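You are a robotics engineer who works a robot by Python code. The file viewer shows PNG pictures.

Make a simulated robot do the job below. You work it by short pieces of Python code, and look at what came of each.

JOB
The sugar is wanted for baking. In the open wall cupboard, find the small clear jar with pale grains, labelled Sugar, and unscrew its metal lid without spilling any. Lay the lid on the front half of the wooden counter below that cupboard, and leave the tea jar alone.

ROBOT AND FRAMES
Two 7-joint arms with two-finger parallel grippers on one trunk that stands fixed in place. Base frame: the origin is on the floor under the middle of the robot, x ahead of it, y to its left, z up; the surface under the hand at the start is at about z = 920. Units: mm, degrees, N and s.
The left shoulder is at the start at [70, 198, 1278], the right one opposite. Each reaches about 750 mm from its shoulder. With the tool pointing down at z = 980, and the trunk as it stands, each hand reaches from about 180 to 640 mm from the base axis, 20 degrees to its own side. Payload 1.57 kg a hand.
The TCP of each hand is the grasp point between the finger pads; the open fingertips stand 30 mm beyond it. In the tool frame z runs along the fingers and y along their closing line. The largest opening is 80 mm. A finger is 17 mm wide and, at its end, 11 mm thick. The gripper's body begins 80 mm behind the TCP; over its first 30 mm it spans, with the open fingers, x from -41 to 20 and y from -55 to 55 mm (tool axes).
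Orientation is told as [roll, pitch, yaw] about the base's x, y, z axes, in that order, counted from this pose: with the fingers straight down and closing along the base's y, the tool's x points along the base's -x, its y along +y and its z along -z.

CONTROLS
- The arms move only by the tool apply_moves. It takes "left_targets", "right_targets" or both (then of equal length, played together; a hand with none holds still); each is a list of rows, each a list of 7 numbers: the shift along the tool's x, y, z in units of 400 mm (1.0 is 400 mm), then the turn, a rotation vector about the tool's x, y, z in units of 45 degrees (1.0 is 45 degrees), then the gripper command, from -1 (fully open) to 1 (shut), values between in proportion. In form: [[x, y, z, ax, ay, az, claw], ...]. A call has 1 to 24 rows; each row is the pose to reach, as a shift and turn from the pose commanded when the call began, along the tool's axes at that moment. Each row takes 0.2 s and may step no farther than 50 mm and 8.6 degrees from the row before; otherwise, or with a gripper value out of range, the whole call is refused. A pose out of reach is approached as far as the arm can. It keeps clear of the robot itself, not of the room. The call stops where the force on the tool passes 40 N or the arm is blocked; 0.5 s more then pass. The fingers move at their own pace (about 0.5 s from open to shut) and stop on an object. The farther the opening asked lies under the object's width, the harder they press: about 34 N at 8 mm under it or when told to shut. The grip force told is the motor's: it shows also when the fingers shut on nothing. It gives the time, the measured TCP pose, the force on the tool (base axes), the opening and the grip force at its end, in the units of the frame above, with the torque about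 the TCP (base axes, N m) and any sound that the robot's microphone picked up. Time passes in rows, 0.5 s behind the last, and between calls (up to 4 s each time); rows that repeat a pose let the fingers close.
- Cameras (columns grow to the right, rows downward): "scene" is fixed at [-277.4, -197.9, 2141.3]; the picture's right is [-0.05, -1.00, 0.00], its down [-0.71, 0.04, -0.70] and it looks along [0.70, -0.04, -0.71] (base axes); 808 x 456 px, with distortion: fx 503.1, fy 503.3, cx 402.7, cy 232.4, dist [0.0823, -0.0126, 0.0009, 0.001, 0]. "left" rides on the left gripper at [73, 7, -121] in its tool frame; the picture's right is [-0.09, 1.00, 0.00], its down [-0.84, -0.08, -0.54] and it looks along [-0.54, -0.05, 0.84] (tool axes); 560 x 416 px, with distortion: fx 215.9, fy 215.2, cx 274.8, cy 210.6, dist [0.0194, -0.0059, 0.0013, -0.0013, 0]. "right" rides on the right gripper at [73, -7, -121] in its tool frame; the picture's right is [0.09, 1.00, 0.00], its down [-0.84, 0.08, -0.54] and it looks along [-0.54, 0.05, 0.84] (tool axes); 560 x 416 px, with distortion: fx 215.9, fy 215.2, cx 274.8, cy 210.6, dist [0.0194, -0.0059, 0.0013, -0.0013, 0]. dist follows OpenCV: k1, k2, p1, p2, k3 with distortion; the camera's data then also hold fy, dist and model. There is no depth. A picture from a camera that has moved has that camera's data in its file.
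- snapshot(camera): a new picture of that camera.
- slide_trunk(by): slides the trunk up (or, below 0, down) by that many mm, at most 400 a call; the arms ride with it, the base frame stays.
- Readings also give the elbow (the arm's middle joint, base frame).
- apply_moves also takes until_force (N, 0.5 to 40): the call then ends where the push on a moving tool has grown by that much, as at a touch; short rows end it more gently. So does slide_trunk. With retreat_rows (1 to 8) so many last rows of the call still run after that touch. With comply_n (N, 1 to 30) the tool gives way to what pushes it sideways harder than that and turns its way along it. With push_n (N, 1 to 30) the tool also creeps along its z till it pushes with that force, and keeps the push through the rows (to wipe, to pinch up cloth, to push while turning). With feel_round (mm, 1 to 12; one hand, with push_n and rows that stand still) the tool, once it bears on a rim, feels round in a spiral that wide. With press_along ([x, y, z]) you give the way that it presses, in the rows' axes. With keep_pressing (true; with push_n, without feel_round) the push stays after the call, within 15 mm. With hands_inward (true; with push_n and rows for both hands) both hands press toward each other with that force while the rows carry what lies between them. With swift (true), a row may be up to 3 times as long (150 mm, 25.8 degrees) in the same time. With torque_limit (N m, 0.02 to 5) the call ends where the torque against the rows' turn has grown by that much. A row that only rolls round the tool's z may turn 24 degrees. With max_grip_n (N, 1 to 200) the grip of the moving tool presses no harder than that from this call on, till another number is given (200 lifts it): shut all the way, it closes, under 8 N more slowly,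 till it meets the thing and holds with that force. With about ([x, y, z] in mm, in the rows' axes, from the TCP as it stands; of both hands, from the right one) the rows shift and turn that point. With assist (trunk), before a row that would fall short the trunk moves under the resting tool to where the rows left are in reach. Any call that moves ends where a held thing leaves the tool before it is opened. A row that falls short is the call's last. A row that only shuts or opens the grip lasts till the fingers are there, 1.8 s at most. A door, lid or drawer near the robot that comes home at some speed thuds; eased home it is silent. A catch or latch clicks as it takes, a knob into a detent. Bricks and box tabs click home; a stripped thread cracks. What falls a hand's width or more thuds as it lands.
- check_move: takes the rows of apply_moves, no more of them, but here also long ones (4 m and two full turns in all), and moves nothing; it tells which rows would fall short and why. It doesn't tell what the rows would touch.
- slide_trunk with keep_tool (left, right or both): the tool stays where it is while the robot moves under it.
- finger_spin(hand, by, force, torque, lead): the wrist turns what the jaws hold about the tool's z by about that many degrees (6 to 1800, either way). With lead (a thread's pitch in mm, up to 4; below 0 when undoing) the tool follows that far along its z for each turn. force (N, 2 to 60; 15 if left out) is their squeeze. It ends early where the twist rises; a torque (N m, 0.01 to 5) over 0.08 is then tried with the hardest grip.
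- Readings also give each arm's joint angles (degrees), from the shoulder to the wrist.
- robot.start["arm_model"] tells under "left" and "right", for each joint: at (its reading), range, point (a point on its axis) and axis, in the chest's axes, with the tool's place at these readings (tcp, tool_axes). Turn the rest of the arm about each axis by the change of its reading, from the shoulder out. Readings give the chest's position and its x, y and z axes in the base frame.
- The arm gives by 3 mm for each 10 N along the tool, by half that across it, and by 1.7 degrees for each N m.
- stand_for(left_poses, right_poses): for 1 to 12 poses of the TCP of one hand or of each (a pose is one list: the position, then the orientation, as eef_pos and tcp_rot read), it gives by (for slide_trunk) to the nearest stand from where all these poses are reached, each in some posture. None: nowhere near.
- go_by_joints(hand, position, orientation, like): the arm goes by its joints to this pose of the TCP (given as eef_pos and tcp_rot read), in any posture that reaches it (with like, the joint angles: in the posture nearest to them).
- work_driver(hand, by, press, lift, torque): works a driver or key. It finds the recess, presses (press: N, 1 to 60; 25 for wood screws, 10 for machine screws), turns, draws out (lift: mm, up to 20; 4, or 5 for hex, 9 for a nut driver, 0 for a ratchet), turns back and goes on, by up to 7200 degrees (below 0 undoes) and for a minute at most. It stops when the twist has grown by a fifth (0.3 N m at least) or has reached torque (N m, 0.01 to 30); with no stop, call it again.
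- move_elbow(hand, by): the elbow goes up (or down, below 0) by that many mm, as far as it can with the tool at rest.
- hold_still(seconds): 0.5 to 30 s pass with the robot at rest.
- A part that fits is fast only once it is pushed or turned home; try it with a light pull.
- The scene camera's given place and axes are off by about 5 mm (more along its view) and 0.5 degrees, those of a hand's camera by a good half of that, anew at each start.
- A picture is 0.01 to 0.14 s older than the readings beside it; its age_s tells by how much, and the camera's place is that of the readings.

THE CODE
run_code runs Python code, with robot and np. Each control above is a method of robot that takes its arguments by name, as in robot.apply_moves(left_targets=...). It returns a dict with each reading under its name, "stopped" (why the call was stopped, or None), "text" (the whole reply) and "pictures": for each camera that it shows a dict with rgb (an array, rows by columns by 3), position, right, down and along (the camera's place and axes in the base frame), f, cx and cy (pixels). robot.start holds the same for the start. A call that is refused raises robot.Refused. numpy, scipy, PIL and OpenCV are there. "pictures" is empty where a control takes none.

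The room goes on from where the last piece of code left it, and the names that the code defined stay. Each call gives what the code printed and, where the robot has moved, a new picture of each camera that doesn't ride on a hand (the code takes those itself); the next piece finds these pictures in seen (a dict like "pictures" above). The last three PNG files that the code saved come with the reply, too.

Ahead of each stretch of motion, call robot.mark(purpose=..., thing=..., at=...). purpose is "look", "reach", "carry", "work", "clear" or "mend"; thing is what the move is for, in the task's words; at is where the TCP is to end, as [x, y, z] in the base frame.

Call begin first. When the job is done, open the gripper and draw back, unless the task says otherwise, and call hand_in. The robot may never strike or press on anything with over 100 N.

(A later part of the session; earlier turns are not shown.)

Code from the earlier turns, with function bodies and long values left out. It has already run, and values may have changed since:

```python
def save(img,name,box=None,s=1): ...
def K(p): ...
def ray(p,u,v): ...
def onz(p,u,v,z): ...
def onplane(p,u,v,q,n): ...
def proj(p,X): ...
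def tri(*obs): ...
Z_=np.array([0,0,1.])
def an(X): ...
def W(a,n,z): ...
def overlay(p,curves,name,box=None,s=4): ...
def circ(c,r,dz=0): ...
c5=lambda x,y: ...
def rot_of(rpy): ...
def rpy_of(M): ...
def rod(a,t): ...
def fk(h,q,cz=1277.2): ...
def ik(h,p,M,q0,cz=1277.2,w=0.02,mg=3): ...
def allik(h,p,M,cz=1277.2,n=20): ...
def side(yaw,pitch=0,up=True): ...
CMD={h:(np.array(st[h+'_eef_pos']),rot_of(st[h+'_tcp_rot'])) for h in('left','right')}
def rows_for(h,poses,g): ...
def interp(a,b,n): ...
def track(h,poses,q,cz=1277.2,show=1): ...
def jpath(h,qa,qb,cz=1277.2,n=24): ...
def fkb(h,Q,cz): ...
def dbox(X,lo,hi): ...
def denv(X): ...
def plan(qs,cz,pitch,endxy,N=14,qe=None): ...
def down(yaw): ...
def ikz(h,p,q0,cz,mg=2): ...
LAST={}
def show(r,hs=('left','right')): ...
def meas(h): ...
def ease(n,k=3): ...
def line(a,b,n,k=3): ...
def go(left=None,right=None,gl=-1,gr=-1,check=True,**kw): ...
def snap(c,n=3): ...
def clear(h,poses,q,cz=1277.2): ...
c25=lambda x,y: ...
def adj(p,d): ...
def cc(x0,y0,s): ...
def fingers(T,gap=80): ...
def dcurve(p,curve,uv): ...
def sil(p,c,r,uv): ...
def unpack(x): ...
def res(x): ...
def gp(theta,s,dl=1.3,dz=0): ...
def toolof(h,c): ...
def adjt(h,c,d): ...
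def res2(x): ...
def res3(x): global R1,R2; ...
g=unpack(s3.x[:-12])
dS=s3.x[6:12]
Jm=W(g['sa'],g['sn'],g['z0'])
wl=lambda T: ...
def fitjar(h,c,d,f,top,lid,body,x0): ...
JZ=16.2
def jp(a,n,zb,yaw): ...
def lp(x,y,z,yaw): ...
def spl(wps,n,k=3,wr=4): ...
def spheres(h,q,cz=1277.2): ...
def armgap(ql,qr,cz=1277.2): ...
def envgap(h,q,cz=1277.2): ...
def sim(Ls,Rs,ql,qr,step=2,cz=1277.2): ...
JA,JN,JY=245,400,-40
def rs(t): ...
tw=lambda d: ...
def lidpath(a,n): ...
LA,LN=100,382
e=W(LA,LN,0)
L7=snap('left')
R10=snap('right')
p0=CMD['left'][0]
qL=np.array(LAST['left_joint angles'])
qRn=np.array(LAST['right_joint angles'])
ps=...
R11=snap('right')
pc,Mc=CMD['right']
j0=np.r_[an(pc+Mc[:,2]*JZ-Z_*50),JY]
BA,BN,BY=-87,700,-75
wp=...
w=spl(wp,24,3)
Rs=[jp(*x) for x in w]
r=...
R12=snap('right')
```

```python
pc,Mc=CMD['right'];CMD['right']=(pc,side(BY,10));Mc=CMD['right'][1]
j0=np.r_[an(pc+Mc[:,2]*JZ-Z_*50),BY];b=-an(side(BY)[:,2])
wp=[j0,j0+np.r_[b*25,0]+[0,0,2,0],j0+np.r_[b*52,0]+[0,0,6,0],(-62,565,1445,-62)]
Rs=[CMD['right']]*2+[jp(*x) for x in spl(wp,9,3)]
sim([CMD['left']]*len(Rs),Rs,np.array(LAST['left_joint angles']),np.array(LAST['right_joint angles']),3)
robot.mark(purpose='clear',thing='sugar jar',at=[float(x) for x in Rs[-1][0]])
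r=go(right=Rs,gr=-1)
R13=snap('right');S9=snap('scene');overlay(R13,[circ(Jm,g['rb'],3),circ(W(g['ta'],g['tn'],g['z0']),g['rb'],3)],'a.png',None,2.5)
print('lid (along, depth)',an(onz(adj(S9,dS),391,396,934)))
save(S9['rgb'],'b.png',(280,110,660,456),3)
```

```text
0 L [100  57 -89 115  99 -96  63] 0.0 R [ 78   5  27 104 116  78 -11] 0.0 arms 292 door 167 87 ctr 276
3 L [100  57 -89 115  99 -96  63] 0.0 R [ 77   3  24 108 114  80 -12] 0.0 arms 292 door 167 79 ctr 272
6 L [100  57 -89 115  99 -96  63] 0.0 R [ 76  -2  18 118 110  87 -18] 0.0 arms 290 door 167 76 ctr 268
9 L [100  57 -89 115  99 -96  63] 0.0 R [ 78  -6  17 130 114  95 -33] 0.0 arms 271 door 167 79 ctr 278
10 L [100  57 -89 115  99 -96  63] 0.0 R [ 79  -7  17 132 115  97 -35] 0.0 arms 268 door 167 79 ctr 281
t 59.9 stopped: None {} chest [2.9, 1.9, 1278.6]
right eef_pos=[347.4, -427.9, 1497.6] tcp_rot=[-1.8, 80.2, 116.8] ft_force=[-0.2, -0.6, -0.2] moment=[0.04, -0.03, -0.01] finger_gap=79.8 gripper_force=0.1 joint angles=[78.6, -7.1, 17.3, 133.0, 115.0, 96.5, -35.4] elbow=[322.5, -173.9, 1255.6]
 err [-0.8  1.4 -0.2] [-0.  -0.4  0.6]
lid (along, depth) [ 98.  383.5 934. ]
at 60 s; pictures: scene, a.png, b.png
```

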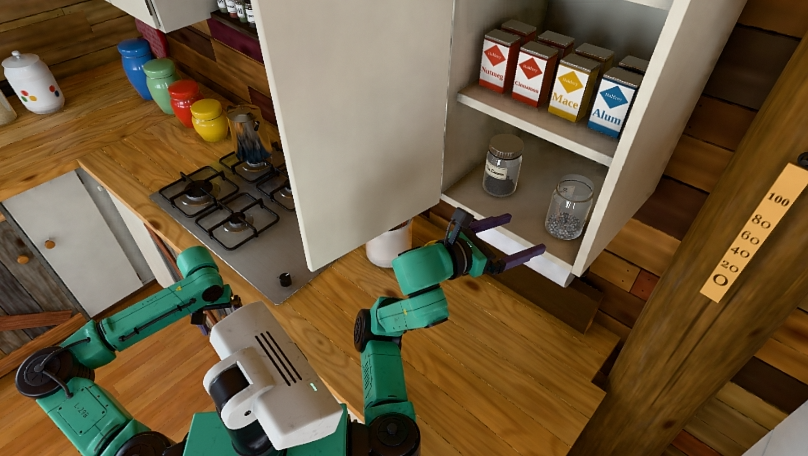

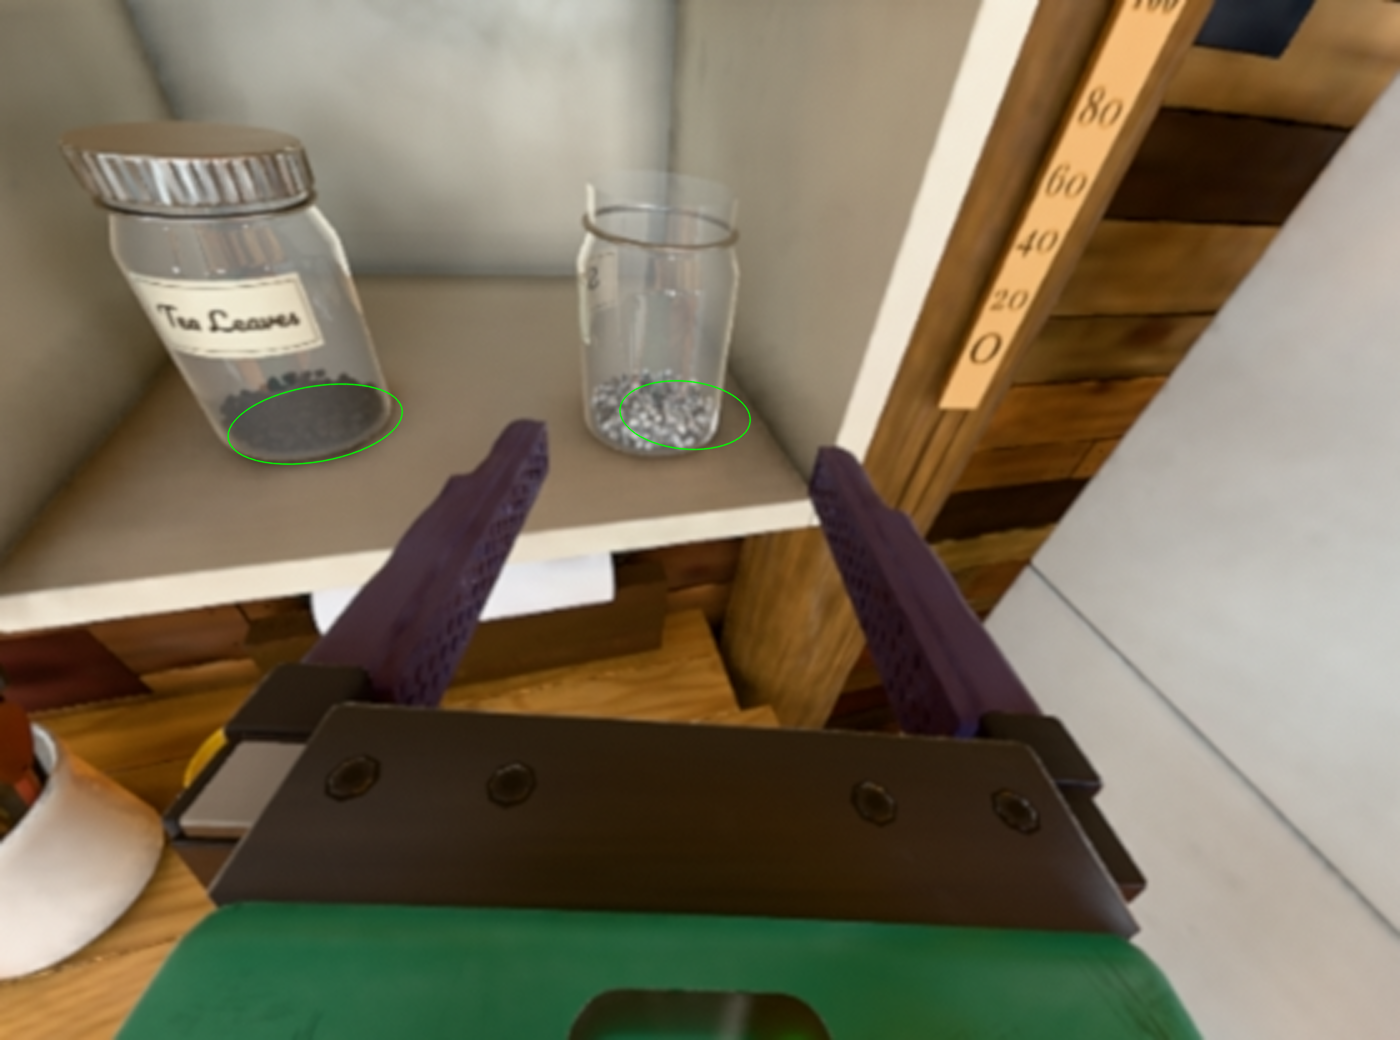

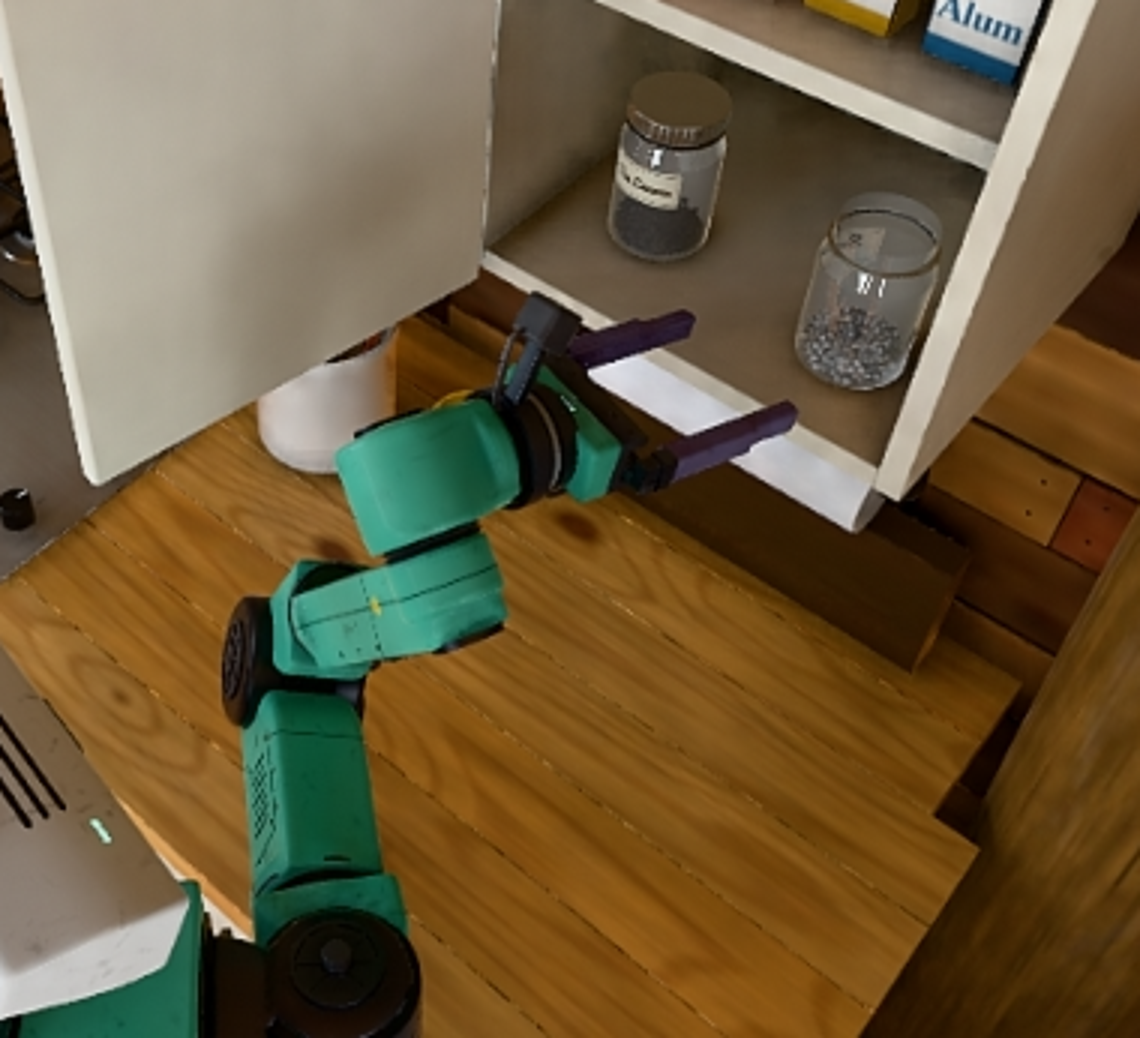

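```python
L9=snap('left');print(proj(L9,W(LA,LN,934)));overlay(L9,[circ(W(LA,LN,934),44)],'a.png',(0,40,320,300),4)
```

```text
[[-72.5  38.3]]
at 60 s; pictures: a.png
```

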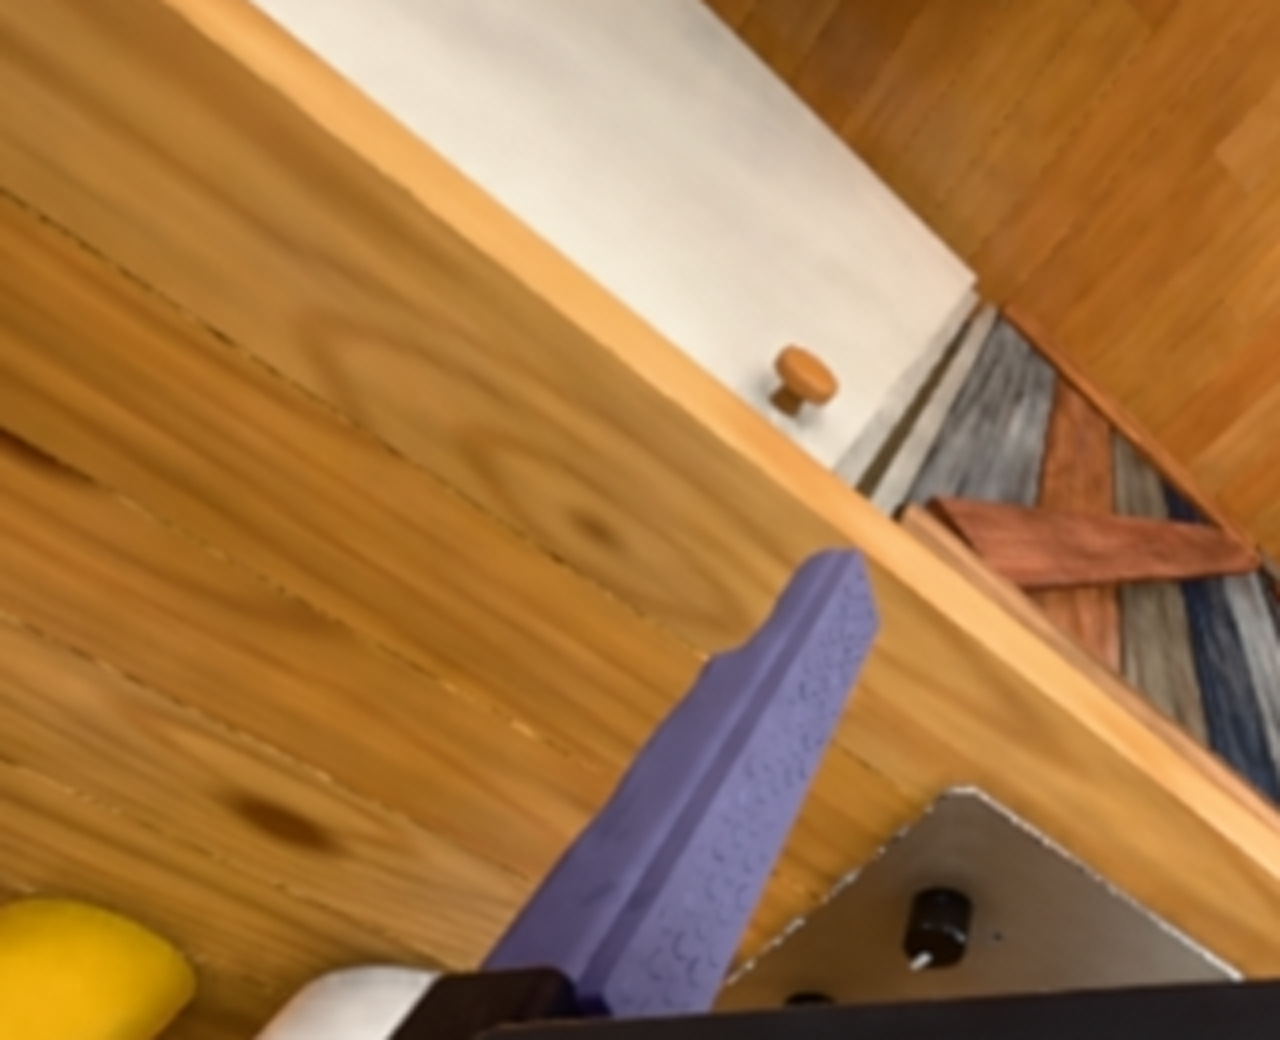

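Request:
hand_in()

```text
Handed in.
```

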